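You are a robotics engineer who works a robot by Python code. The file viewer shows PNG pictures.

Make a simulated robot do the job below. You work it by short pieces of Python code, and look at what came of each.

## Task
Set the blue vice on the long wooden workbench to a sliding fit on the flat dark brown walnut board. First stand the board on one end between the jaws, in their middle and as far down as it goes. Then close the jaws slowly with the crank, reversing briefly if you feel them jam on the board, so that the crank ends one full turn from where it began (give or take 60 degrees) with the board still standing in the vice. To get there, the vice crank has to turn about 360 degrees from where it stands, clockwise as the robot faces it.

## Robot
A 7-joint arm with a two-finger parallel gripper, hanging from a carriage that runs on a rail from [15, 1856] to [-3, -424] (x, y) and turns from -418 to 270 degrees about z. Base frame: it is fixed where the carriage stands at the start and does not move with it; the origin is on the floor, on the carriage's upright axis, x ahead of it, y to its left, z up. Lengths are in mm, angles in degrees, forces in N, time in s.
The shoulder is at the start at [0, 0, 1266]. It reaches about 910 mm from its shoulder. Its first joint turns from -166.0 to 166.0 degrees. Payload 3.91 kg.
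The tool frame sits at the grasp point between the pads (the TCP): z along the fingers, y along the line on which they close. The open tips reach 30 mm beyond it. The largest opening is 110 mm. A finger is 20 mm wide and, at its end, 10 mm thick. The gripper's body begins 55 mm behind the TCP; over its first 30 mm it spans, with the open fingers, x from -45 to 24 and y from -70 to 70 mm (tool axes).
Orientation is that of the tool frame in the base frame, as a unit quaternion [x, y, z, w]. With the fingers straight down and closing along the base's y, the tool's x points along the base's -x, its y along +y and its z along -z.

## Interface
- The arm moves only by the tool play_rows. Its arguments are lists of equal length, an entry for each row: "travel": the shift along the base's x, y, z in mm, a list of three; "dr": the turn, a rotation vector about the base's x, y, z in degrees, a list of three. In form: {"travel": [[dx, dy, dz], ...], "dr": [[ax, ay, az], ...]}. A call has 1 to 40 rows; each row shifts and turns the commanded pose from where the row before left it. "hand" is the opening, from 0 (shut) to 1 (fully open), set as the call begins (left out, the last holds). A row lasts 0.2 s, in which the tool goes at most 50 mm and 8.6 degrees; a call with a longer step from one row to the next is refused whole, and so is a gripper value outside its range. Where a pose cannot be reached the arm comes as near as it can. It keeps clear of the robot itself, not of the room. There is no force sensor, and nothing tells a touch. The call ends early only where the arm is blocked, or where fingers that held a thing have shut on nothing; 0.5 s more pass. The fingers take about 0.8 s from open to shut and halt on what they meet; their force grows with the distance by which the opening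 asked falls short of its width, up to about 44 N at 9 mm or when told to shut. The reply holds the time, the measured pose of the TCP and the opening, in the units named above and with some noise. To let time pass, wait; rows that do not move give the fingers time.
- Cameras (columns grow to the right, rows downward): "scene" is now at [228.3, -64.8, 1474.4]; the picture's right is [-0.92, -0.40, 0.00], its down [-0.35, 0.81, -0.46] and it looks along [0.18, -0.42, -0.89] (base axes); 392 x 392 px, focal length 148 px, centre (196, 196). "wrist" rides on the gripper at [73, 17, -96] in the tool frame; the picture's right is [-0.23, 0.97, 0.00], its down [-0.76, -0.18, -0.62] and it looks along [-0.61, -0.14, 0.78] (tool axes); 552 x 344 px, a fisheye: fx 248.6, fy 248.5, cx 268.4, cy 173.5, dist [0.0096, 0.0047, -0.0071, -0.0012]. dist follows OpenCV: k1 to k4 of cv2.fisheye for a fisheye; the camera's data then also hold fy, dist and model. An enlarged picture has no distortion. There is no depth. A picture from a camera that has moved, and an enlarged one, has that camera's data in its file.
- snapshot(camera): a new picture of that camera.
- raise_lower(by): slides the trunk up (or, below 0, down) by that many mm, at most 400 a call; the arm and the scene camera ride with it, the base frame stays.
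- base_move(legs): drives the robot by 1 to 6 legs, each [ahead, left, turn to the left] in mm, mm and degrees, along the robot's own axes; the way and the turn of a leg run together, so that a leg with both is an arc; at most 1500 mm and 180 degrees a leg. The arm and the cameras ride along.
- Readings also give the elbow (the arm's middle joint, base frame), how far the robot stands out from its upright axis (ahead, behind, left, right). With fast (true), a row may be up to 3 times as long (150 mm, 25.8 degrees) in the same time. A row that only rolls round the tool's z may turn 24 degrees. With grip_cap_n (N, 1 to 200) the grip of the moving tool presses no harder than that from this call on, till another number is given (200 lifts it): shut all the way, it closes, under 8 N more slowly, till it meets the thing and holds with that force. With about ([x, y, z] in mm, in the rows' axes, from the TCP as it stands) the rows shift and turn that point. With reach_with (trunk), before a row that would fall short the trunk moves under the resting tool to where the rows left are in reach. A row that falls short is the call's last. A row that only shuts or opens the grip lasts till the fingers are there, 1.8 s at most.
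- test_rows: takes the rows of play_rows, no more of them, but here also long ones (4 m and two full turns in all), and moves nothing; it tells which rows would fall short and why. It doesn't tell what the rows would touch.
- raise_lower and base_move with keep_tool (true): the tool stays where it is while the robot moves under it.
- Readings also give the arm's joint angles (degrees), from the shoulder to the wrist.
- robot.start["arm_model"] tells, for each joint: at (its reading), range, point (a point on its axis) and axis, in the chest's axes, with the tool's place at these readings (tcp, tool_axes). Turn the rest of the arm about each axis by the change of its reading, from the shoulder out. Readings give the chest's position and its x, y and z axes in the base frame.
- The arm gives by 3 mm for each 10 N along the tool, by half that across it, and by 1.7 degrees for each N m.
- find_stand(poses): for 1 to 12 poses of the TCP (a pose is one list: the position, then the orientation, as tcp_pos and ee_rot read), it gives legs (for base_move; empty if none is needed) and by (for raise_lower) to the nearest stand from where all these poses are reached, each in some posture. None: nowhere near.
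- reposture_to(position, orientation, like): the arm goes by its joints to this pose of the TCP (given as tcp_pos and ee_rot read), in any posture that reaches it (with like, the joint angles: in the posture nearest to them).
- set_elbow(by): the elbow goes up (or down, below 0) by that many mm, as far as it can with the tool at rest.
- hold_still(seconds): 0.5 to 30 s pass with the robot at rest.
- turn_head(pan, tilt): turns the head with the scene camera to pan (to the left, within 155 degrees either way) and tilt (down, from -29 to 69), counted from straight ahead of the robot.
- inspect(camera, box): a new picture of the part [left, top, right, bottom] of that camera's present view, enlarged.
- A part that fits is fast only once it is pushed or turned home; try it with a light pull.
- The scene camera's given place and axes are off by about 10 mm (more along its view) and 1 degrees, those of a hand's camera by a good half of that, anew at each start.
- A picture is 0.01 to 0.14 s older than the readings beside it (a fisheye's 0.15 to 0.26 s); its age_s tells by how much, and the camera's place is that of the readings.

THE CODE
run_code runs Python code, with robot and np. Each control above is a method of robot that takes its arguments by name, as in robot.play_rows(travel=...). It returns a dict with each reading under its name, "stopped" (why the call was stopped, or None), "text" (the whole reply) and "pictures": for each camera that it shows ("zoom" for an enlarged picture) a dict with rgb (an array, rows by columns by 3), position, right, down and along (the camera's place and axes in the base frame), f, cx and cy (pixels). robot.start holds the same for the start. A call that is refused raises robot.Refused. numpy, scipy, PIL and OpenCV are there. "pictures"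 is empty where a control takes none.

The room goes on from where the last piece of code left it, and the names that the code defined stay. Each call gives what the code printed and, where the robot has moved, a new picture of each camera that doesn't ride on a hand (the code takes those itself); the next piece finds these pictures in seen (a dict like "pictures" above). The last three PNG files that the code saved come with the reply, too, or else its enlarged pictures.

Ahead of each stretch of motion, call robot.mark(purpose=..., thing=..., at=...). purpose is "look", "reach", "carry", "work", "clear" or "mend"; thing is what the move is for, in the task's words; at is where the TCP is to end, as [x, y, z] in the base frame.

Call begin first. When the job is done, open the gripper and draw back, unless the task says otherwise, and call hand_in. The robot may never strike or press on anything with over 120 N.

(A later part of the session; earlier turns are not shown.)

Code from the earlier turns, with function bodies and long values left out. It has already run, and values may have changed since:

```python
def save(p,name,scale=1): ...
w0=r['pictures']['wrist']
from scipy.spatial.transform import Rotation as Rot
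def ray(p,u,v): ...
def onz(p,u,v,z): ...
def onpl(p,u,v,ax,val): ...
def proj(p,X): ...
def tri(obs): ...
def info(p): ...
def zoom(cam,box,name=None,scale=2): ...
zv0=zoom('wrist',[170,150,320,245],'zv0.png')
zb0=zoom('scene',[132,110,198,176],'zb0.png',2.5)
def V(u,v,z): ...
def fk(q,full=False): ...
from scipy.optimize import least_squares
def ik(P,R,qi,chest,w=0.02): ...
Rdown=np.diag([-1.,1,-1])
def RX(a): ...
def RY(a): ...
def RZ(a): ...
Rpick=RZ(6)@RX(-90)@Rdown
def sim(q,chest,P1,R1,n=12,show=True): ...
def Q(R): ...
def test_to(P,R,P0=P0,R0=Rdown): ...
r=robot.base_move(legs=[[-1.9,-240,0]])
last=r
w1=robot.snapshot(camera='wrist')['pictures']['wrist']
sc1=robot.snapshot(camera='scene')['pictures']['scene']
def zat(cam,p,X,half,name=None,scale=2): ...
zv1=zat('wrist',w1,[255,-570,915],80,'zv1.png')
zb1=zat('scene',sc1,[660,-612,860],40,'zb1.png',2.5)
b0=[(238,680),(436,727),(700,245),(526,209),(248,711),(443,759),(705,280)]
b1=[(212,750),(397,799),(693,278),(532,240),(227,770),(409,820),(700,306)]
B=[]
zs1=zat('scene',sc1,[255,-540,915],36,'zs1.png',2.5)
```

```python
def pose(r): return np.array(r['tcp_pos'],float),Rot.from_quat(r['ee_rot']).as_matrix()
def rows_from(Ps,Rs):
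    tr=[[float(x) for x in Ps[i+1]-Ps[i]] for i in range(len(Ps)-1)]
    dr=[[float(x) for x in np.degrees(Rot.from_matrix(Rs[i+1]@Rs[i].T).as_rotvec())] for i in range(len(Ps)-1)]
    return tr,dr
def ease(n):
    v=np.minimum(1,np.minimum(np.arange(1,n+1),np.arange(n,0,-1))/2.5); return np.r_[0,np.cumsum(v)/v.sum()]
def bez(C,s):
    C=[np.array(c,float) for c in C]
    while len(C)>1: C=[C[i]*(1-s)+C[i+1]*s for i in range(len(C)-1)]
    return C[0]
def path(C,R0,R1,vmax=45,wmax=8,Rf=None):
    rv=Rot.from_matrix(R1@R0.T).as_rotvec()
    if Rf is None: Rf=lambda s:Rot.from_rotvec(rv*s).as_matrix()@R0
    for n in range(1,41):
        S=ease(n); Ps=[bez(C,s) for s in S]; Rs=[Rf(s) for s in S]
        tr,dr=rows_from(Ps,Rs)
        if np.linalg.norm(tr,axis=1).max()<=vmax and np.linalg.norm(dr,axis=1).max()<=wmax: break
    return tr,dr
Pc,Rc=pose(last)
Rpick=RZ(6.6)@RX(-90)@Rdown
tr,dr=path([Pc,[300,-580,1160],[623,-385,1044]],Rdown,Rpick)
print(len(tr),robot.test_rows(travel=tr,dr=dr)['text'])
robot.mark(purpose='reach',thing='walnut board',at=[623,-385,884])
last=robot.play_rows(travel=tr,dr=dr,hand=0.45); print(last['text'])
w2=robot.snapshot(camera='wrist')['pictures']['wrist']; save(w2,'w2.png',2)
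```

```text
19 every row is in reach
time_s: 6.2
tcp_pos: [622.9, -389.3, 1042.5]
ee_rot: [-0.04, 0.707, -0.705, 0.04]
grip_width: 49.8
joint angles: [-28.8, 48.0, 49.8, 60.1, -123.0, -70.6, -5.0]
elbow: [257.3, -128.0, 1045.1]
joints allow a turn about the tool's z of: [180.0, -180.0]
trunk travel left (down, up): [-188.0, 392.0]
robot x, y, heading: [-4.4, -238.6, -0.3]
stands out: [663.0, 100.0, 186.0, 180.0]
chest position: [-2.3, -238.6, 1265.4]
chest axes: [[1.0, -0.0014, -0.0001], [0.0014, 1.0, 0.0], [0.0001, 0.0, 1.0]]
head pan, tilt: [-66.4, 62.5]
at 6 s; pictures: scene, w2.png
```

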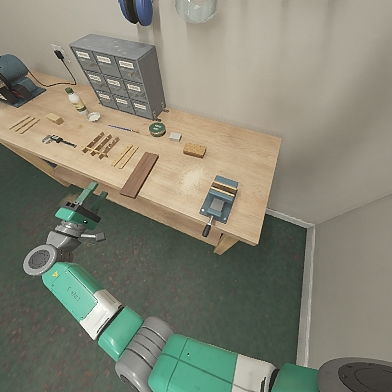

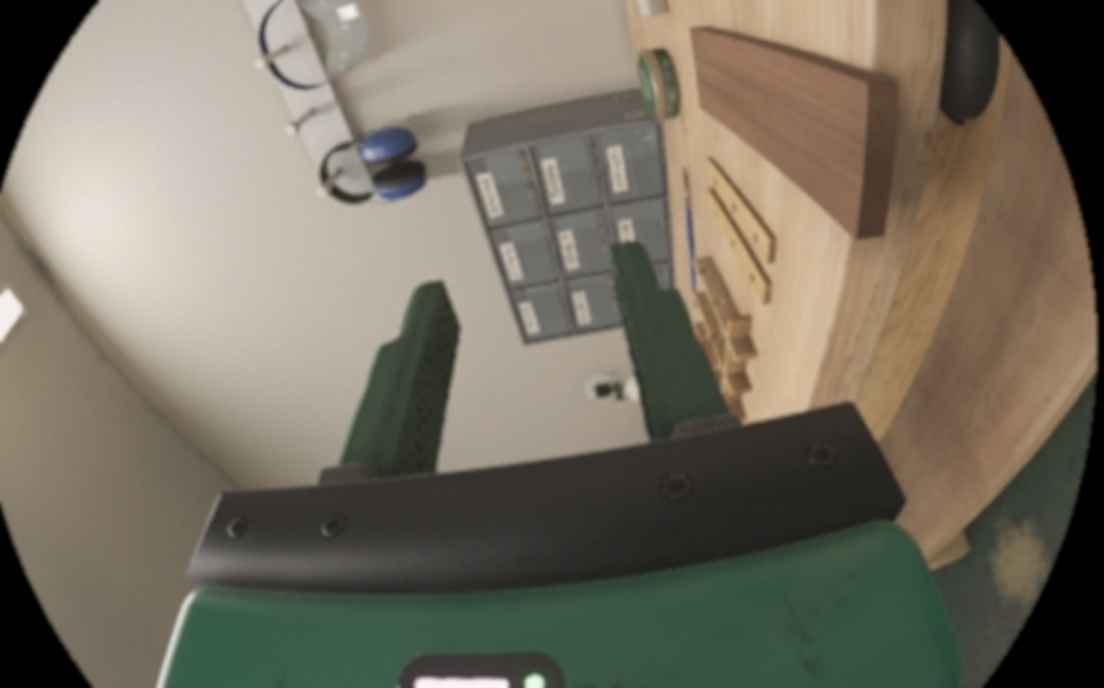

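```python
info(w2)
zb2=zoom('wrist',[335,0,475,140],'zb2.png'); info(zb2)
sc2=robot.snapshot(camera='scene')['pictures']['scene']; info(sc2)
zs2=zat('scene',sc2,[255,-540,915],36,'zs2.png',2.5)
for i,uv in [(0,(857,236)),(1,(868,80)),(2,(693,30)),(3,(700,103))]:
    print(tri([(zb0,b0[i][0]/2.5,b0[i][1]/2.5),(zb1,b1[i][0]/2.5,b1[i][1]/2.5),(w2,uv[0]/2,uv[1]/2)]))
```

```text
{'position': array([ 541.7, -302. , 1025.9]), 'right': array([ 0.22,  0.03, -0.97]), 'down': array([0.69, 0.71, 0.18]), 'along': array([ 0.69, -0.71,  0.14]), 'f': 248.6, 'cx': 268.4, 'cy': 173.5, 'fy': 248.5, 'dist': array([ 0.01,  0.  , -0.01, -0.  ]), 'model': 'fisheye', 'age_s': 0.172, 'rgb': (344, 552, 3)}
{'position': array([ 541.7, -302. , 1025.9]), 'right': array([ 0.22,  0.03, -0.97]), 'down': array([0.69, 0.71, 0.18]), 'along': array([ 0.69, -0.71,  0.14]), 'f': 475.8, 'cx': -131.4, 'cy': 595.9, 'age_s': 0.172, 'rgb': (552, 552, 3)}
{'position': array([ 226.4, -303.4, 1474.4]), 'right': array([-0.92, -0.4 ,  0.  ]), 'down': array([-0.35,  0.81, -0.46]), 'along': array([ 0.18, -0.42, -0.89]), 'f': 148.4, 'cx': 196.0, 'cy': 196.0, 'age_s': 0.047, 'rgb': (392, 392, 3)}
(array([ 654.9 , -449.01,  912.87]), [4.3, 4.0, 4.0])
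(array([ 591.28, -463.16,  904.49]), [4.3, 4.6, 7.5])
(array([ 621.24, -719.28,  899.45]), [3.1, 4.4, 6.5])
(array([ 686.13, -703.77,  906.09]), [3.2, 3.1, 2.5])
at 6 s; pictures: zb2.png, zs2.png
```

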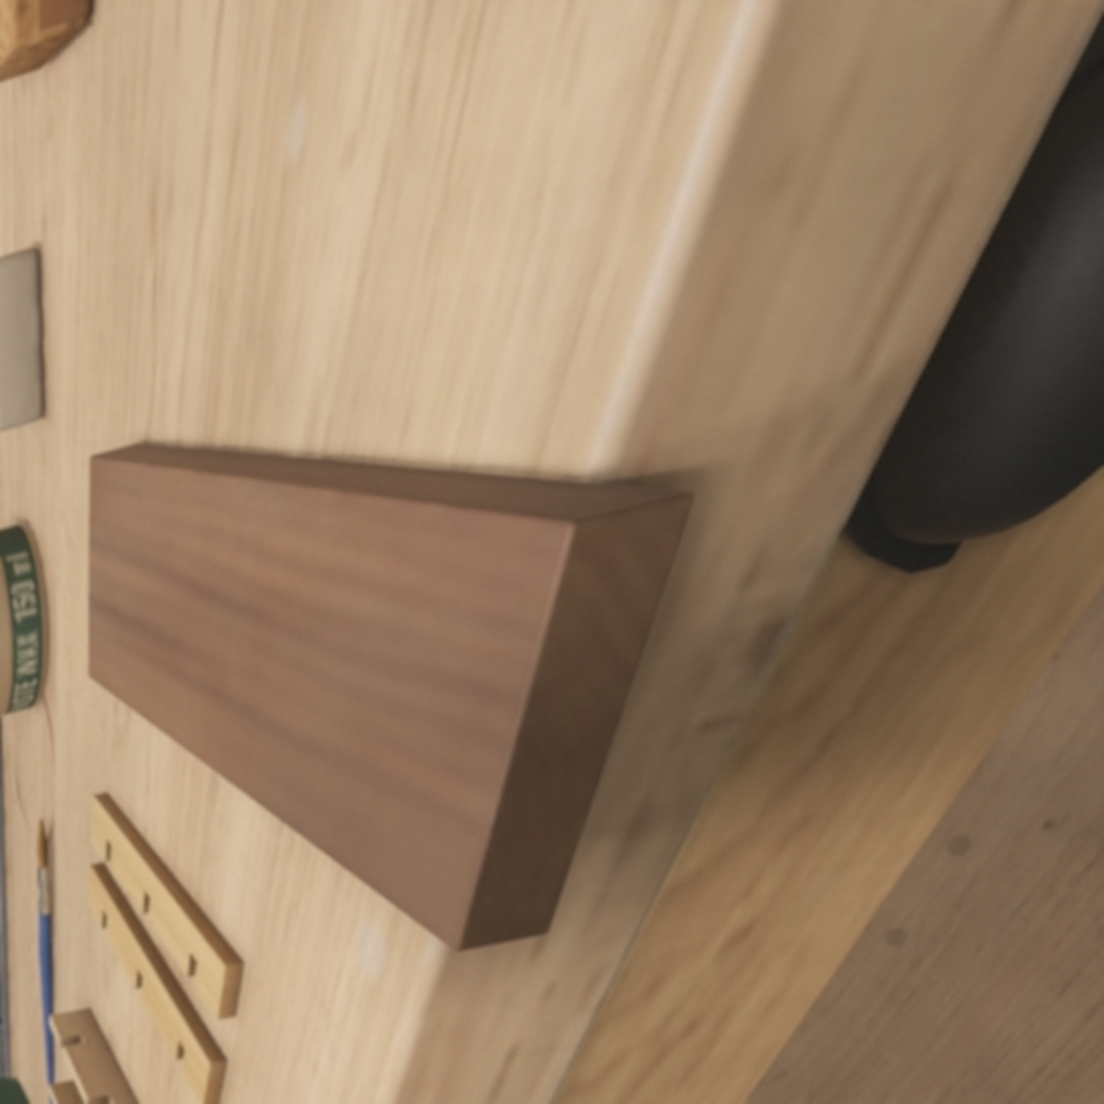

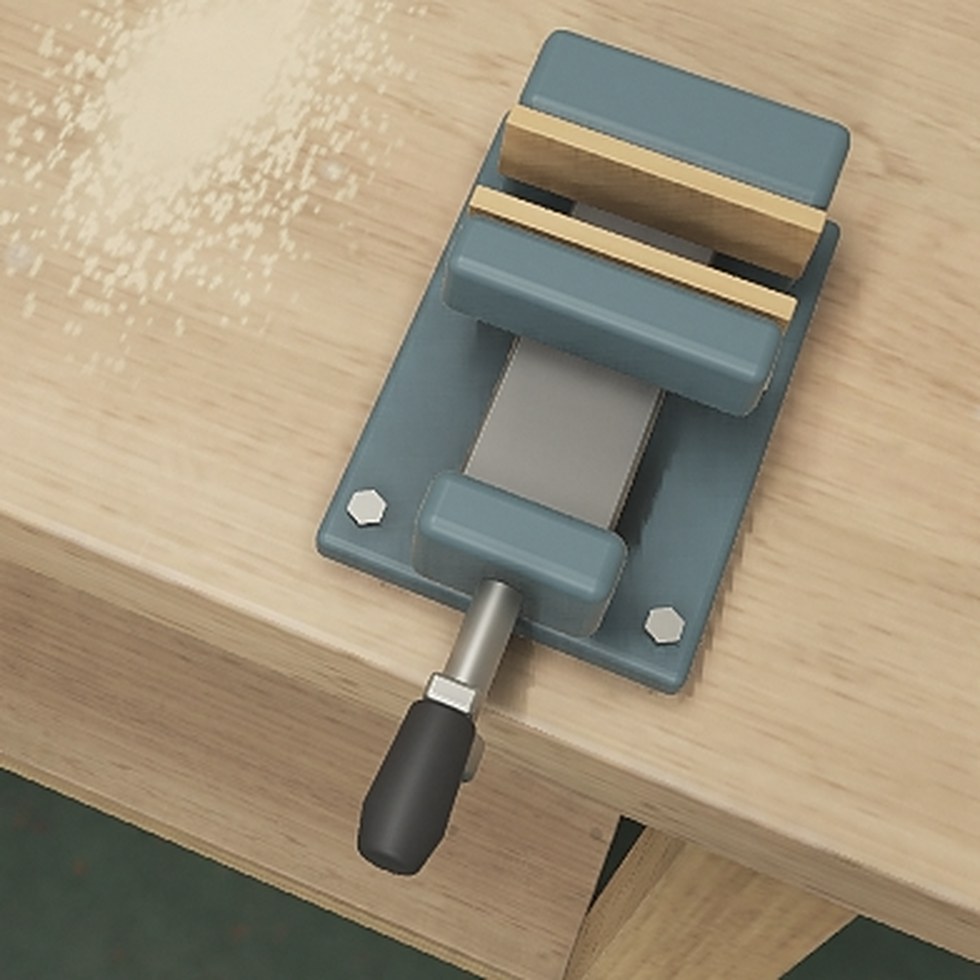

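```python
OBS=[]  # (cam, station, picture, name, u, v)
def add(cam,st,p,sc,d):
    for k,(u,v) in d.items(): OBS.append((cam,st,p,k,u/sc,v/sc))
bn=['bT0','bT1','bT2','bT3','bB0','bB1','bB2']
add('s','s0',zb0,2.5,dict(zip(bn,b0))); add('s','s1',zb1,2.5,dict(zip(bn,b1)))
add('w','w2',zb2,2,dict(zip(bn,[(459,950),(574,522),(91,458),(89,675),(546,933),(693,493),(143,443)])))
add('w','w0',zv0,2,{'bolt1':(608,384),'bolt2':(334,432),'fn':(226,568),'ff':(344,777),'mn':(306,551),'mf':(417,766),'fnb':(247,500),'ffb':(358,710),'armtop':(867,630)})
add('w','w1',zv1,2,{'bolt1':(538,381),'bolt2':(286,425),'fn':(247,535),'ff':(274,730),'mn':(320,520),'mf':(341,718),'fnb':(237,480)})
add('s','s1',zs1,2.5,{'bolt1':(666,623),'bolt3':(368,505),'ff':(508,120),'mn':(798,297),'mf':(479,183),'ffb':(500,170),'armtop':(452,688)})
add('s','s2',zs2,2.5,{'bolt1':(664,625),'bolt3':(366,507),'ff':(507,122),'fn':(819,232),'mn':(797,299),'mf':(477,185),'ffb':(499,173),'fnb':(799,279),'armtop':(450,690)})
G0=dict(bx=625,by=-458,H=885,byaw=6.6,L=258,W=72,T=16,vx=248,vy=-652,vz=952,vyaw=0,vw=98,gap=25,lh=30,bo=47,b1y=112,b2y=23,bz=896)
FREE={'armtop':[250,-475,965]}
def model(g):
    M={}
    Rb=RZ(g['byaw']); o=np.array([g['bx'],g['by'],g['H']])
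    for i,(a,b) in enumerate([(1,0),(-1,0),(-1,1),(1,1)]):
        M['bB%d'%i]=o+Rb@[a*g['W']/2,-b*g['L'],0]; M['bT%d'%i]=M['bB%d'%i]+[0,0,g['T']]
    Rv=RZ(g['vyaw']); o=np.array([g['vx'],g['vy'],g['vz']]); h=g['vw']/2
    for k,v in dict(fn=[-h,0,0],ff=[h,0,0],mn=[-h,g['gap'],0],mf=[h,g['gap'],0],fnb=[-h,0,-g['lh']],ffb=[h,0,-g['lh']],bolt1=[-g['bo'],g['b1y'],g['bz']-g['vz']],bolt3=[g['bo'],g['b1y'],g['bz']-g['vz']],bolt2=[-g['bo'],g['b2y'],g['bz']-g['vz']]).items(): M[k]=o+Rv@v
    return M
def corr(p,m,s=np.zeros(6)):
    A=np.array([p['right'],p['down'],p['along']]).T
    pos=p['position']+A@m[:3]+s[:3]
    A=Rot.from_rotvec(np.radians(s[3:])).as_matrix()@A@Rot.from_rotvec(np.radians(m[3:])).as_matrix()
    q=dict(p); q.update(position=pos,right=A[:,0],down=A[:,1],along=A[:,2]); return q
def ba(show=True,extra=None):
    global SOL
    sts=sorted({o[1] for o in OBS}); gk=list(G0); fk_=list(FREE)
    x0=np.r_[np.zeros(12+6*len(sts)),[G0[k] for k in gk],np.ravel([FREE[k] for k in fk_])]
    n=12+6*len(sts)
    def un(x):
        g=dict(zip(gk,x[n:n+len(gk)])); M=model(g)
        for i,k in enumerate(fk_): M[k]=x[n+len(gk)+3*i:n+len(gk)+3*i+3]
        return {'s':x[:6],'w':x[6:12]},{s:x[12+6*i:18+6*i] for i,s in enumerate(sts)},g,M
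    def f(x):
        m,S,g,M=un(x); r=[]; C={}
        for cam,st,p,k,u,v in OBS:
            if id(p) not in C: C[id(p)]=corr(p,m[cam],S[st])
            r+=list((proj(C[id(p)],M[k])-[u,v])/0.8)
        r+=list(m['s']/[7,7,12,.7,.7,.7])+list(m['w']/[4,4,6,.45,.45,.45])
        for s in sts: r+=list(S[s]/[1.2,1.2,1.2,.08,.08,.08])
        if extra: r+=list(extra(m,S,g,M))
        return np.array(r)
    s=least_squares(f,x0,x_scale='jac'); SOL=un(s.x); sd=np.sqrt(np.diag(np.linalg.pinv(s.jac.T@s.jac)))
    if show:
        print('rms',np.sqrt(np.mean(s.fun[:2*len(OBS)]**2)).round(2),'mounts',SOL[0])
        print({k:(round(float(SOL[2][k]),1),round(float(sd[n+i]),1)) for i,k in enumerate(gk)})
        print({k:SOL[3][k] for k in fk_}); print({k:v[:3] for k,v in SOL[1].items()})
        e=np.hypot(*s.fun[:2*len(OBS)].reshape(-1,2).T); print([(OBS[i][1],OBS[i][3],round(float(e[i]),1)) for i in np.argsort(-e)[:4]])
ba()
m,S,g,M=SOL
c=corr(zb2,m['w'],S['w2']); print('edge',onz(c,603/2,455/2,g['H']-1.5),onz(c,760/2,5/2,g['H']-1.5),onz(c,400/2,1090/2,g['H']-1.5))
c=corr(zb1,m['s'],S['s1']); print('edge',onz(c,0,590/2.5,g['H']-1.5),onz(c,940/2.5,968/2.5,g['H']-1.5))
```

```text
rms 0.62 mounts {'s': array([-1.89, -0.29,  3.09,  0.78,  0.04,  0.79]), 'w': array([ 0.61,  0.42, -3.99,  0.01,  0.2 , -0.09])}
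{'bx': (637.3, 4.4), 'by': (-473.8, 1.9), 'H': (880.3, 3.4), 'byaw': (5.6, 0.2), 'L': (261.5, 1.7), 'W': (74.7, 0.6), 'T': (16.8, 0.3), 'vx': (249.4, 4.5), 'vy': (-649.4, 3.1), 'vz': (953.1, 3.4), 'vyaw': (-0.7, 0.2), 'vw': (99.3, 0.6), 'gap': (24.8, 0.3), 'lh': (28.4, 0.5), 'bo': (48.0, 0.4), 'b1y': (112.0, 0.7), 'b2y': (22.1, 0.5), 'bz': (896.0, 3.7)}
{'armtop': array([ 251.51, -469.02,  969.2 ])}
{'s0': array([ 0.1 ,  0.27, -0.32]), 's1': array([ 0.01, -0.07,  0.1 ]), 's2': array([-0.05, -0.19,  0.19]), 'w0': array([0.51, 0.43, 0.2 ]), 'w1': array([-0.25, -0.44, -0.1 ]), 'w2': array([-0.32,  0.01, -0.08])}
[('w2', 'bB2', 2.3), ('s1', 'bB0', 1.9), ('s1', 'bT1', 1.9), ('s1', 'bT0', 1.6)]
edge [ 598.76 -501.7   878.76] [ 548.6  -500.65  878.76] [ 740.15 -497.67  878.76]
edge [ 809.36 -502.55  878.76] [ 396.01 -500.63  878.76]
at 6 s; pictures: none, as the robot has not moved
```

```python
robot.mark(purpose='reach',thing='walnut board',at=[623,-387,889])
last=robot.raise_lower(by=-154); print(last['text'])
w3=robot.snapshot(camera='wrist')['pictures']['wrist']; save(w3,'w3.png',2); info(w3)
zb3=zat('wrist',w3,[625,-490,889],85,'zb3.png'); info(zb3)
sc3=robot.snapshot(camera='scene')['pictures']['scene']; info(sc3)
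zs3=zat('scene',sc3,[255,-540,915],48,'zs3.png',2.5)
zt3=zat('scene',sc3,[635,-450,890],33,None,2.5)
```

```text
time_s: 8.7
tcp_pos: [622.5, -387.7, 890.0]
ee_rot: [0.039, -0.704, 0.708, -0.041]
grip_width: 49.8
joint angles: [-29.2, 48.0, 50.5, 60.2, -123.9, -70.3, -4.5]
elbow: [258.4, -126.0, 893.0]
trunk travel left (down, up): [-34.0, 546.0]
robot x, y, heading: [-4.4, -238.6, -0.3]
stands out: [662.0, 100.0, 188.0, 180.0]
chest position: [-1.4, -237.9, 1113.4]
chest axes: [[1.0, -0.0014, -0.0001], [0.0014, 1.0, 0.0], [0.0001, 0.0, 1.0]]
head pan, tilt: [-66.4, 62.5]
{'position': array([ 540.9, -300.2,  872.1]), 'right': array([ 0.23,  0.02, -0.97]), 'down': array([0.68, 0.71, 0.17]), 'along': array([ 0.69, -0.71,  0.15]), 'f': 248.6, 'cx': 268.4, 'cy': 173.5, 'fy': 248.5, 'dist': array([ 0.01,  0.  , -0.01, -0.  ]), 'model': 'fisheye', 'age_s': 0.174, 'rgb': (344, 552, 3)}
{'position': array([ 540.9, -300.2,  872.1]), 'right': array([ 0.23,  0.02, -0.97]), 'down': array([0.68, 0.71, 0.17]), 'along': array([ 0.69, -0.71,  0.15]), 'f': 638.5, 'cx': 284.3, 'cy': 560.8, 'age_s': 0.174, 'rgb': (552, 552, 3)}
{'position': array([ 226.4, -303.4, 1321. ]), 'right': array([-0.92, -0.4 ,  0.  ]), 'down': array([-0.35,  0.81, -0.46]), 'along': array([ 0.18, -0.42, -0.89]), 'f': 148.4, 'cx': 196.0, 'cy': 196.0, 'age_s': 0.048, 'rgb': (392, 392, 3)}
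at 9 s; pictures: scene, w3.png, zb3.png, zs3.png
```

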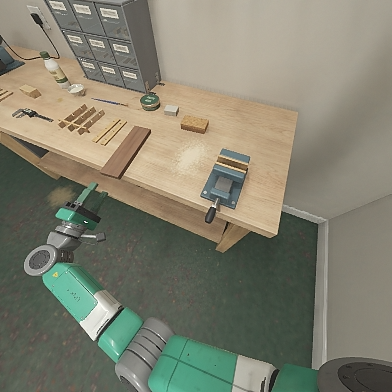

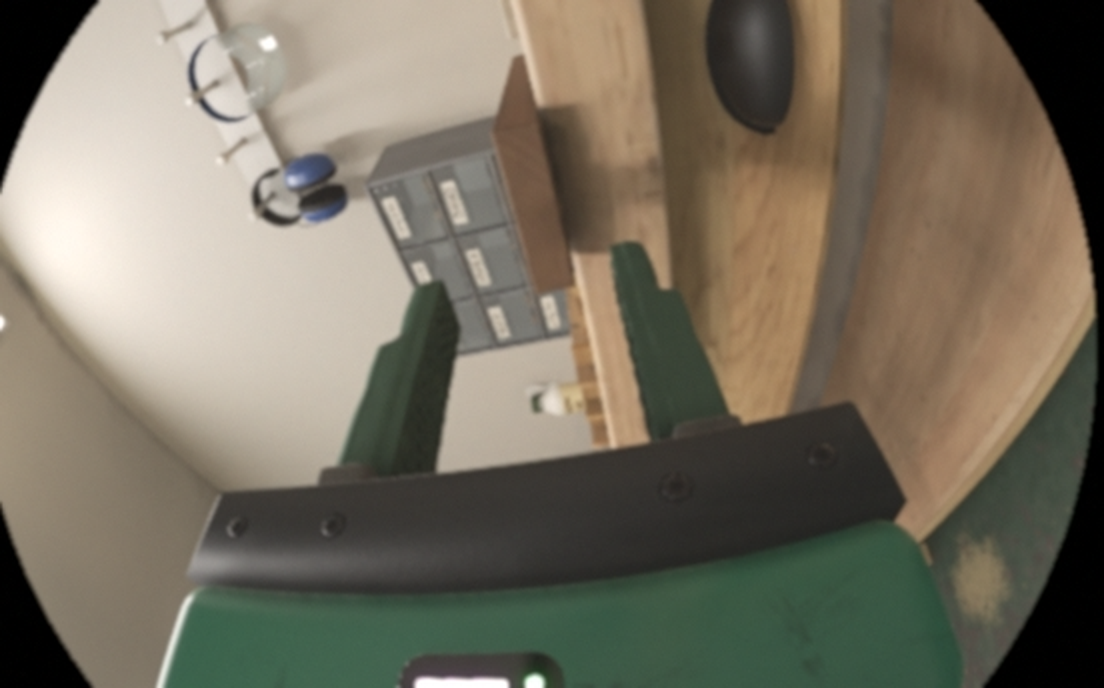

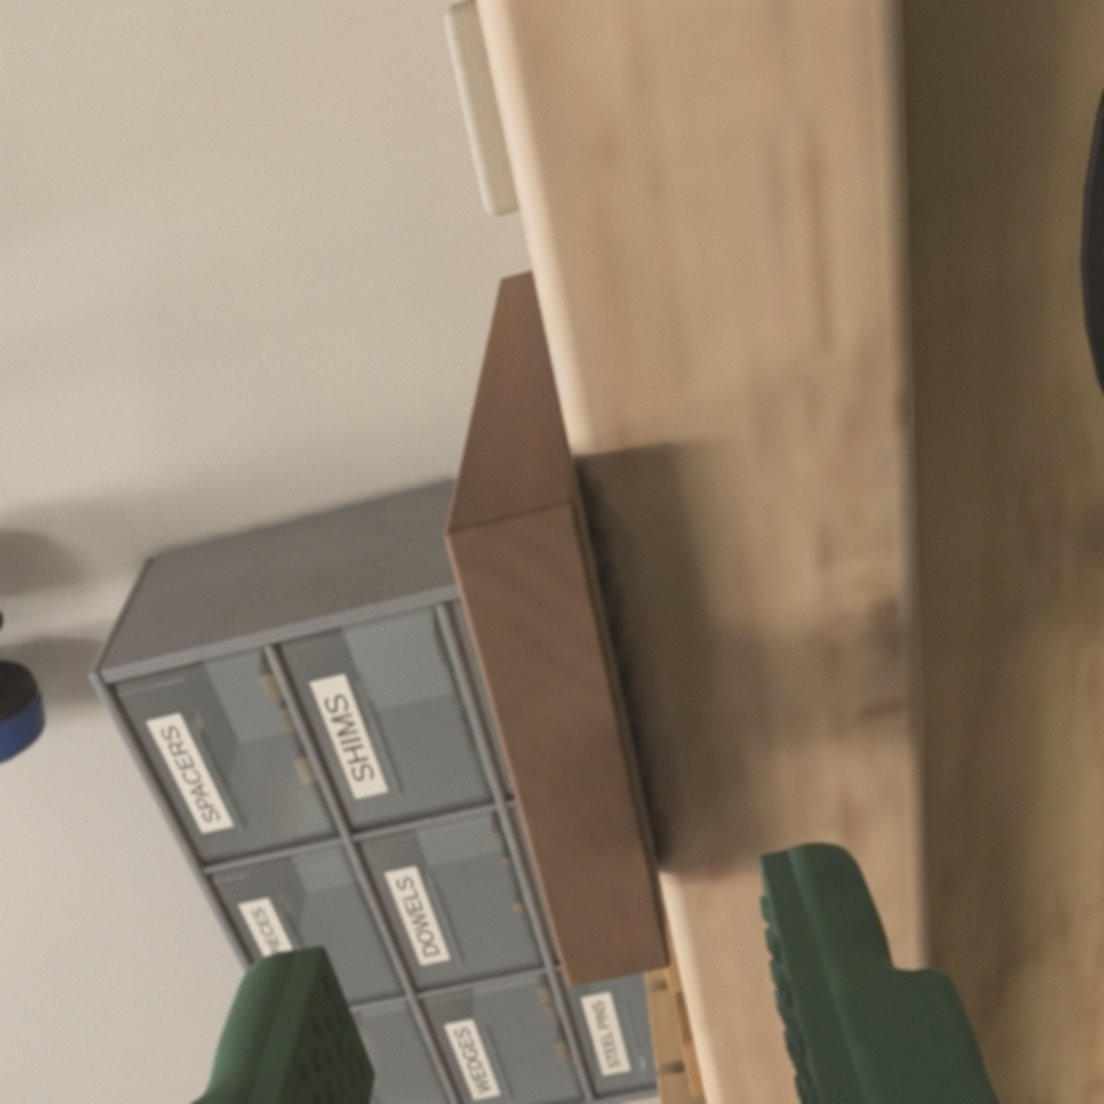

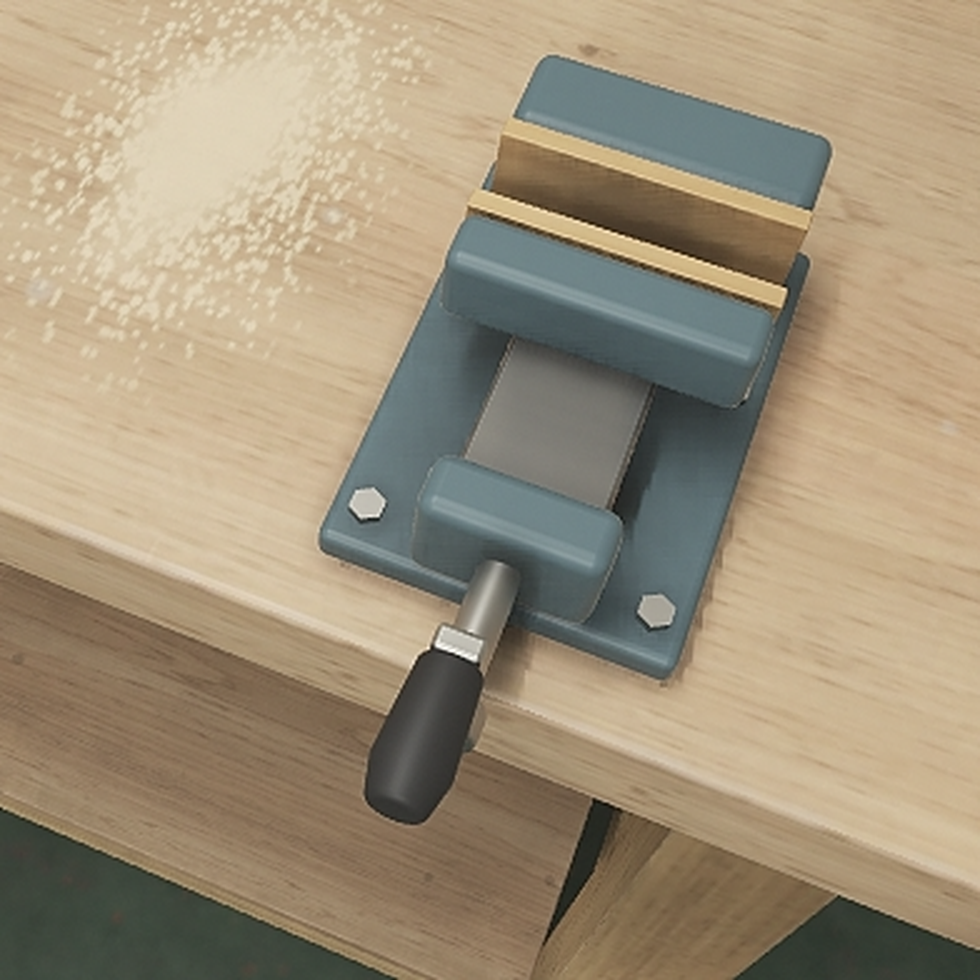

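```python
add('w','w3',zb3,2,{'bT0':(569,986),'bT1':(447,532),'bT2':(500,280),'bB0':(668,965),'bB1':(570,503)})
add('s','s3',zs3,2.5,{'bolt1':(656,610),'bolt3':(367,503),'ff':(501,133),'fn':(808,230),'mn':(787,289),'mf':(475,189),'armtop':(458,638)})
ba()
save(zt3,'zt3.png',2.5)
zf3=zoom('wrist',[195,80,345,230],'zf3.png')
P3,R3=pose(last); last3=last
m,S,g,M=SOL
c=corr(zf3,m['w'],S['w3'])
# tool pose from the camera's pose
CT=np.array([73,17,-96.]); AT=Rdown.T@np.array([w0['right'],w0['down'],w0['along']]).T
def toolpose(p):
    R=np.array([p['right'],p['down'],p['along']]).T@AT.T; return p['position']-R@CT,R
Pt,Rt=toolpose(w3); print(Pt,P3)
for x in (10,-10):
    for y in (24.9,-24.9): print(x,y,2*proj(corr(zf3,m['w']),Pt+Rt@[x,y,30]),2.5*proj(corr(zt3,m['s']),Pt+Rt@[x,y,30]))
```

```text
rms 0.63 mounts {'s': array([-2.01, -2.09,  2.57,  0.56, -0.03,  0.85]), 'w': array([-1.08,  0.93, -4.39,  0.12,  0.52,  0.12])}
{'bx': (637.4, 4.2), 'by': (-472.8, 1.5), 'H': (880.4, 2.6), 'byaw': (5.4, 0.2), 'L': (260.1, 1.4), 'W': (75.1, 0.5), 'T': (17.1, 0.2), 'vx': (249.5, 4.4), 'vy': (-648.5, 2.8), 'vz': (952.6, 3.0), 'vyaw': (-0.8, 0.2), 'vw': (99.4, 0.5), 'gap': (24.7, 0.3), 'lh': (28.5, 0.5), 'bo': (48.1, 0.3), 'b1y': (112.3, 0.6), 'b2y': (22.4, 0.5), 'bz': (895.8, 3.2)}
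{'armtop': array([ 251.65, -468.22,  969.68])}
{'s0': array([-0.05,  0.16, -0.1 ]), 's1': array([-0.28, -0.19, -0.15]), 's2': array([-0.37, -0.17,  0.08]), 's3': array([0.78, 0.16, 0.17]), 'w0': array([0.65, 0.43, 0.56]), 'w1': array([-0.32, -0.53, -0.55]), 'w2': array([-0.3 ,  0.96,  0.52]), 'w3': array([-0.1 , -0.82, -0.53])}
[('w2', 'bB2', 2.6), ('s1', 'bT0', 2.0), ('s1', 'bB0', 2.0), ('w3', 'bT2', 1.8)]
[ 624.58 -386.99  889.41] [ 622.5 -387.7  890. ]
10 24.9 [804.47 300.03] [529.3  733.24]
10 -24.9 [234.31 421.18] [406.7  622.61]
-10 24.9 [833.16 500.41] [455.63 713.26]
-10 -24.9 [305.33 603.88] [327.   601.43]
at 9 s; pictures: zt3.png, zf3.png
```

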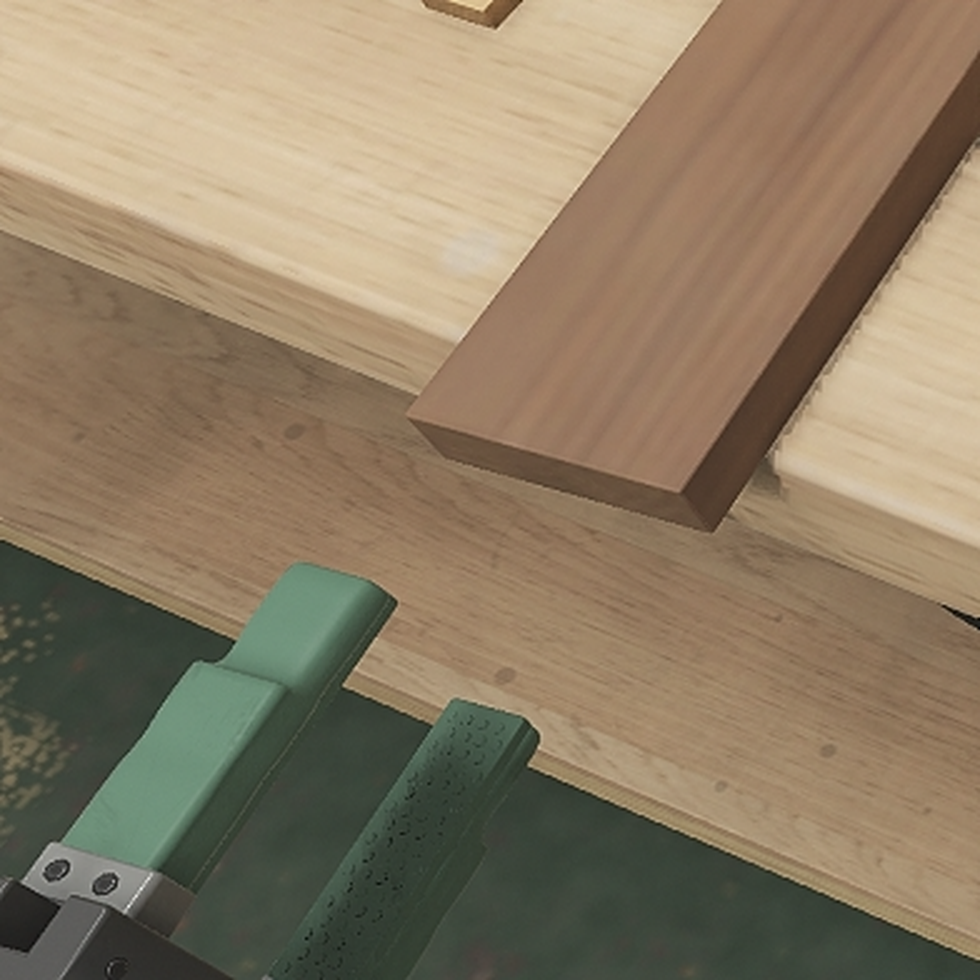

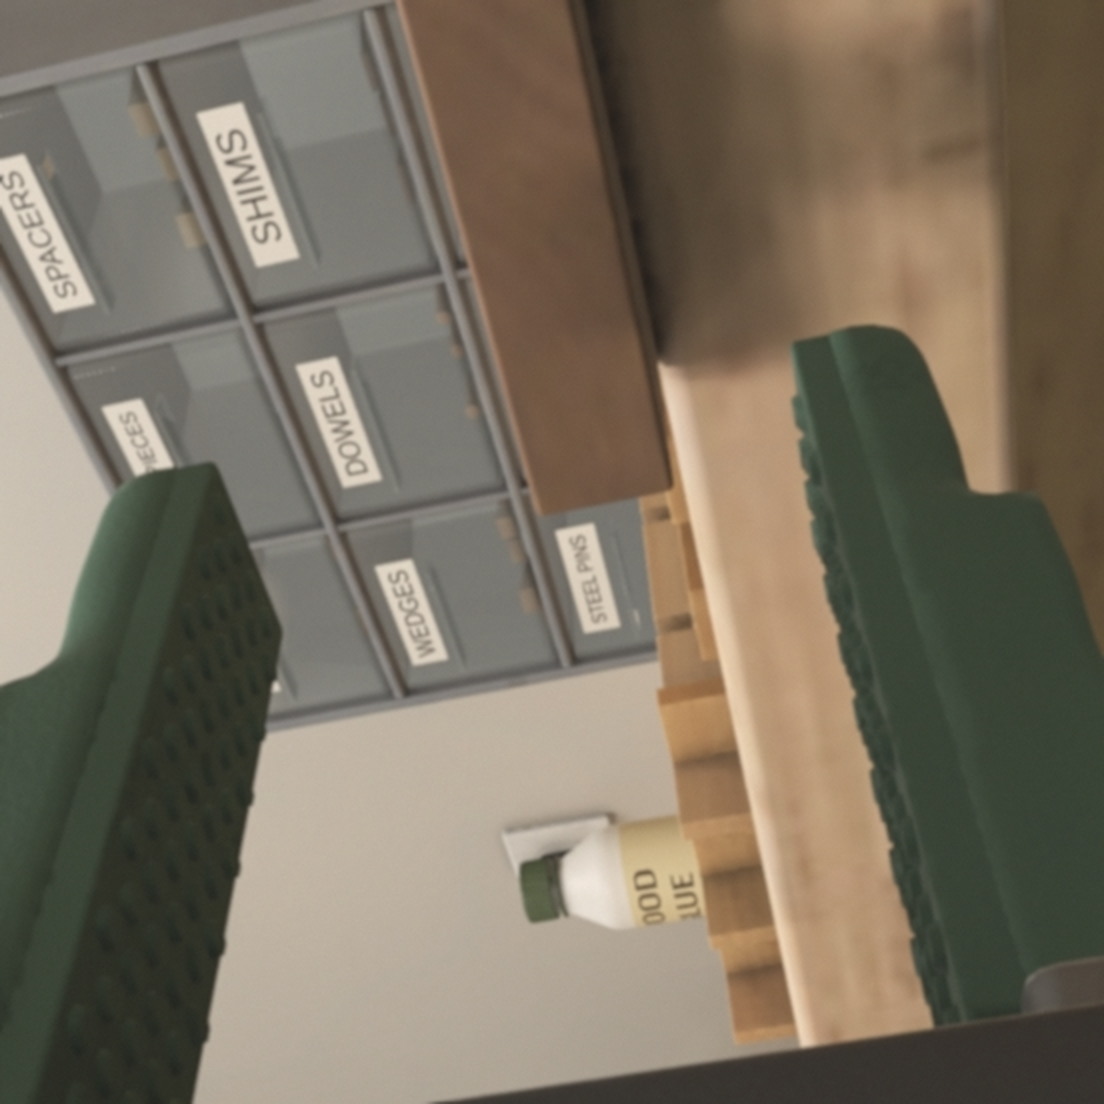

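```python
add('s','s3',zt3,2.5,{'bT0':(405,415),'bT1':(681,491),'bB0':(443,457),'bB1':(713,532)})
G0.update(tz=30,tx=9.5,ty=24.9)
def toolpt(p,s,v):
    Pt,Rt=toolpose(p); X=Pt+Rt@np.array(v,float)
    return p['position']+s[:3]+Rot.from_rotvec(np.radians(s[3:])).apply(X-p['position'])
def extra(m,S,g,M):
    r=[(g['tz']-30)/.7,(g['tx']-9.7)/.5,(g['ty']-24.9)/.5]
    cw=corr(zf3,m['w'],S['w3']); cs=corr(zt3,m['s'],S['s3'])
    for c,sc,L in [(cw,2,[(1,1,793,343),(1,-1,214,463),(-1,-1,283,637)]),(cs,2.5,[(1,-1,398,601),(1,1,522,714),(-1,1,453,698)])]:
        for a,b,u,v in L: r+=list((proj(c,toolpt(w3,S['w3'],[a*g['tx'],b*g['ty'],g['tz']]))-np.array([u,v])/sc)/1.0)
    return r
ba(extra=extra)
m,S,g,M=SOL
print('tcp est',toolpt(w3,S['w3'],[0,0,0]))
c=corr(zt3,m['s'],S['s3']); print('edge top',onz(c,775/2.5,470/2.5,g['H']-2),onz(c,0,165/2.5,g['H']-2))
c3=corr(zb3,m['w'],S['w3']); c2=corr(zb2,m['w'],S['w2'])
for y in (-495,-498,-501):
    print(y,'lower edge of the top',onpl(c3,915/2,700/2,1,y),onpl(c2,740/2,740/2,1,y),onpl(c,415/2.5,395/2.5,1,y))
```

```text
rms 0.65 mounts {'s': array([-2.16, -0.17,  1.82,  0.43,  0.27,  0.81]), 'w': array([ 0.47, -1.7 , -7.31,  0.22,  0.49,  0.08])}
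{'bx': (632.9, 0.9), 'by': (-471.3, 1.0), 'H': (878.6, 1.0), 'byaw': (5.4, 0.2), 'L': (259.6, 1.1), 'W': (74.6, 0.4), 'T': (16.9, 0.2), 'vx': (245.4, 1.4), 'vy': (-646.2, 1.2), 'vz': (952.4, 2.2), 'vyaw': (-0.7, 0.1), 'vw': (99.3, 0.4), 'gap': (24.7, 0.3), 'lh': (28.5, 0.5), 'bo': (48.0, 0.3), 'b1y': (112.3, 0.5), 'b2y': (22.4, 0.5), 'bz': (895.7, 2.4), 'tz': (30.0, 0.6), 'tx': (9.8, 0.1), 'ty': (25.8, 0.2)}
{'armtop': array([ 248.01, -466.11,  969.15])}
{'s0': array([ 0.26, -0.01, -0.1 ]), 's1': array([-0.25, -0.09, -0.15]), 's2': array([-0.3 , -0.1 ,  0.06]), 's3': array([0.36, 0.21, 0.17]), 'w0': array([0.67, 0.32, 0.37]), 'w1': array([-0.32, -0.6 , -0.62]), 'w2': array([-0.42,  1.44,  0.18]), 'w3': array([ 0.01, -1.17,  0.09])}
[('w2', 'bB2', 2.9), ('s1', 'bB0', 2.2), ('w3', 'bT2', 2.1), ('s1', 'bT0', 1.9)]
tcp est [ 624.62 -388.18  889.29]
edge top [ 594.63 -496.47  876.63] [ 845.07 -499.98  876.63]
-495 lower edge of the top [ 646.5  -495.    830.58] [ 651.92 -495.    832.28] [ 728.24 -495.    841.62]
-498 lower edge of the top [ 648.2  -498.    829.98] [ 653.68 -498.    829.37] [ 736.05 -498.    834.14]
-501 lower edge of the top [ 649.89 -501.    829.37] [ 655.45 -501.    826.47] [ 743.85 -501.    826.67]
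at 9 s; pictures: none, as the robot has not moved
```

```python
Rpick2=RZ(5.4)@RX(-90)@Rdown
tr,dr=path([[0,0,0],[8.0,-75.0,-2.0]],Rpick,Rpick2,vmax=20)
robot.mark(purpose='reach',thing='walnut board',at=[632,-463,887])
last=robot.play_rows(travel=tr,dr=dr,hand=0.36); print(last['text'])
w4=robot.snapshot(camera='wrist')['pictures']['wrist']; print(toolpose(w4))
zf4=zoom('wrist',[175,20,365,210],'zf4.png')
sc4=robot.snapshot(camera='scene')['pictures']['scene']
zt4=zat('scene',sc4,[635,-470,890],33,'zt4.png',2.5)
```

```text
time_s: 10.5
tcp_pos: [632.4, -464.6, 888.2]
ee_rot: [0.034, -0.705, 0.708, -0.036]
grip_width: 39.9
joint angles: [-20.2, 50.1, 50.3, 55.6, -125.4, -65.1, -2.4]
elbow: [279.0, -165.5, 901.6]
joints allow a turn about the tool's z of: [180.0, -180.0]
trunk travel left (down, up): [-34.0, 546.0]
robot x, y, heading: [-4.4, -238.6, -0.3]
stands out: [673.0, 97.0, 152.0, 256.0]
chest position: [-1.3, -237.8, 1113.2]
chest axes: [[1.0, -0.0014, 0.0], [0.0014, 1.0, 0.0001], [0.0, -0.0001, 1.0]]
head pan, tilt: [-66.4, 62.5]
(array([ 632.91, -465.18,  886.42]), array([[-1. , -0. ,  0.1],
       [-0.1, -0. , -1. ],
       [ 0. , -1. ,  0. ]]))
at 11 s; pictures: scene, zf4.png, zt4.png
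```

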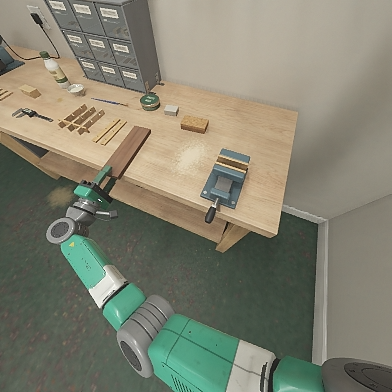

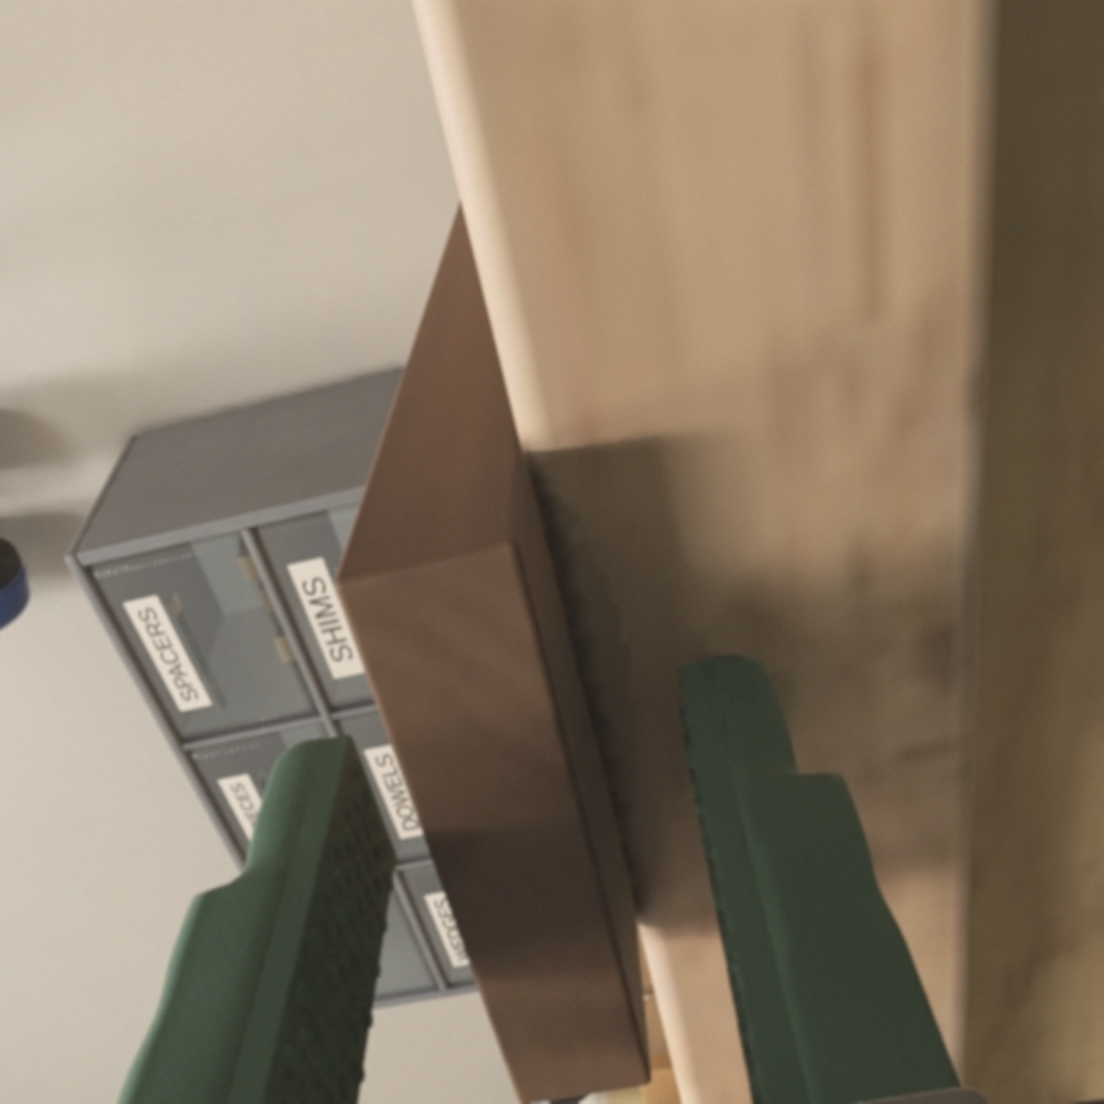

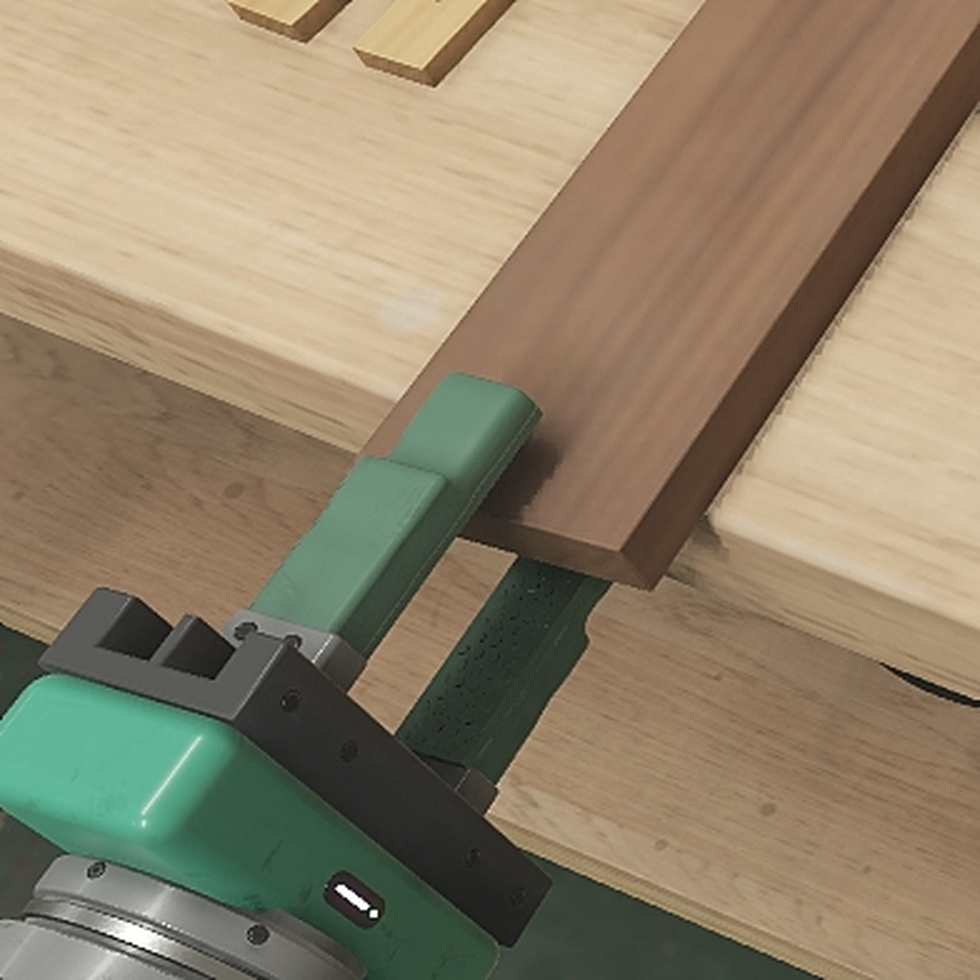

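```python
add('w','w4',zf4,2,{'bT1':(338,582),'bB1':(512,541),'bB0':(649,1082)})
add('s','s4',zt4,2.5,{'bT1':(620,550),'bB1':(652,591)})
ba(extra=extra)
m,S,g,M=SOL
T=toolpt(w4,S['w4'],[0,0,0]); off=Rpick2.T@((M['bT0']+M['bB1'])/2-T); print('tcp',T,'board end in tool',off)
if abs(off[1])<2.5 and off[2]<11:
    robot.mark(purpose='reach',thing='walnut board',at=[632,-464,887])
    last=robot.play_rows(travel=[[0,0,0]],dr=[[0,0,0]],hand=0); print(last['text'])
    zf5=zoom('wrist',[175,20,365,210],'zf5.png')
    zt5=zat('scene',sc4,[640,-570,890],45,'zt5.png',2.5)
```

```text
rms 0.63 mounts {'s': array([-2.09, -0.3 ,  1.83,  0.43,  0.28,  0.83]), 'w': array([ 0.52, -1.66, -7.36,  0.23,  0.47,  0.1 ])}
{'bx': (632.8, 0.8), 'by': (-471.5, 0.9), 'H': (878.7, 0.8), 'byaw': (5.3, 0.2), 'L': (259.6, 1.0), 'W': (74.6, 0.3), 'T': (16.9, 0.1), 'vx': (245.3, 1.3), 'vy': (-646.3, 1.2), 'vz': (952.4, 2.1), 'vyaw': (-0.7, 0.1), 'vw': (99.3, 0.4), 'gap': (24.7, 0.3), 'lh': (28.5, 0.5), 'bo': (48.0, 0.3), 'b1y': (112.3, 0.5), 'b2y': (22.4, 0.5), 'bz': (895.7, 2.4), 'tz': (30.0, 0.6), 'tx': (9.8, 0.1), 'ty': (25.8, 0.2)}
{'armtop': array([ 247.96, -466.23,  969.2 ])}
{'s0': array([ 0.29,  0.01, -0.09]), 's1': array([-0.25, -0.07, -0.15]), 's2': array([-0.29, -0.09,  0.05]), 's3': array([0.36, 0.24, 0.18]), 's4': array([-0.05, -0.07,  0.  ]), 'w0': array([0.69, 0.33, 0.38]), 'w1': array([-0.36, -0.6 , -0.62]), 'w2': array([-0.51,  1.2 ,  0.3 ]), 'w3': array([-0.05, -1.38,  0.21]), 'w4': array([ 0.15,  0.44, -0.25])}
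[('w2', 'bB2', 2.9), ('s1', 'bB0', 2.2), ('w3', 'bT2', 2.1), ('s1', 'bT0', 1.9)]
tcp [ 633.08 -464.72  886.18] board end in tool [ 0.91 -1.03  6.72]
time_s: 11.3
tcp_pos: [631.4, -464.3, 888.5]
ee_rot: [0.033, -0.705, 0.708, -0.035]
grip_width: 17.5
joint angles: [-20.3, 50.1, 50.4, 55.7, -125.4, -65.1, -2.5]
elbow: [279.0, -165.5, 901.6]
joints allow a turn about the tool's z of: [180.0, -180.0]
trunk travel left (down, up): [-34.0, 546.0]
robot x, y, heading: [-4.4, -238.6, -0.3]
stands out: [673.0, 97.0, 153.0, 256.0]
chest position: [-1.2, -237.9, 1113.2]
chest axes: [[1.0, -0.0014, 0.0001], [0.0014, 1.0, -0.0001], [-0.0001, 0.0001, 1.0]]
head pan, tilt: [-66.4, 62.5]
at 11 s; pictures: scene, zf5.png, zt5.png
```

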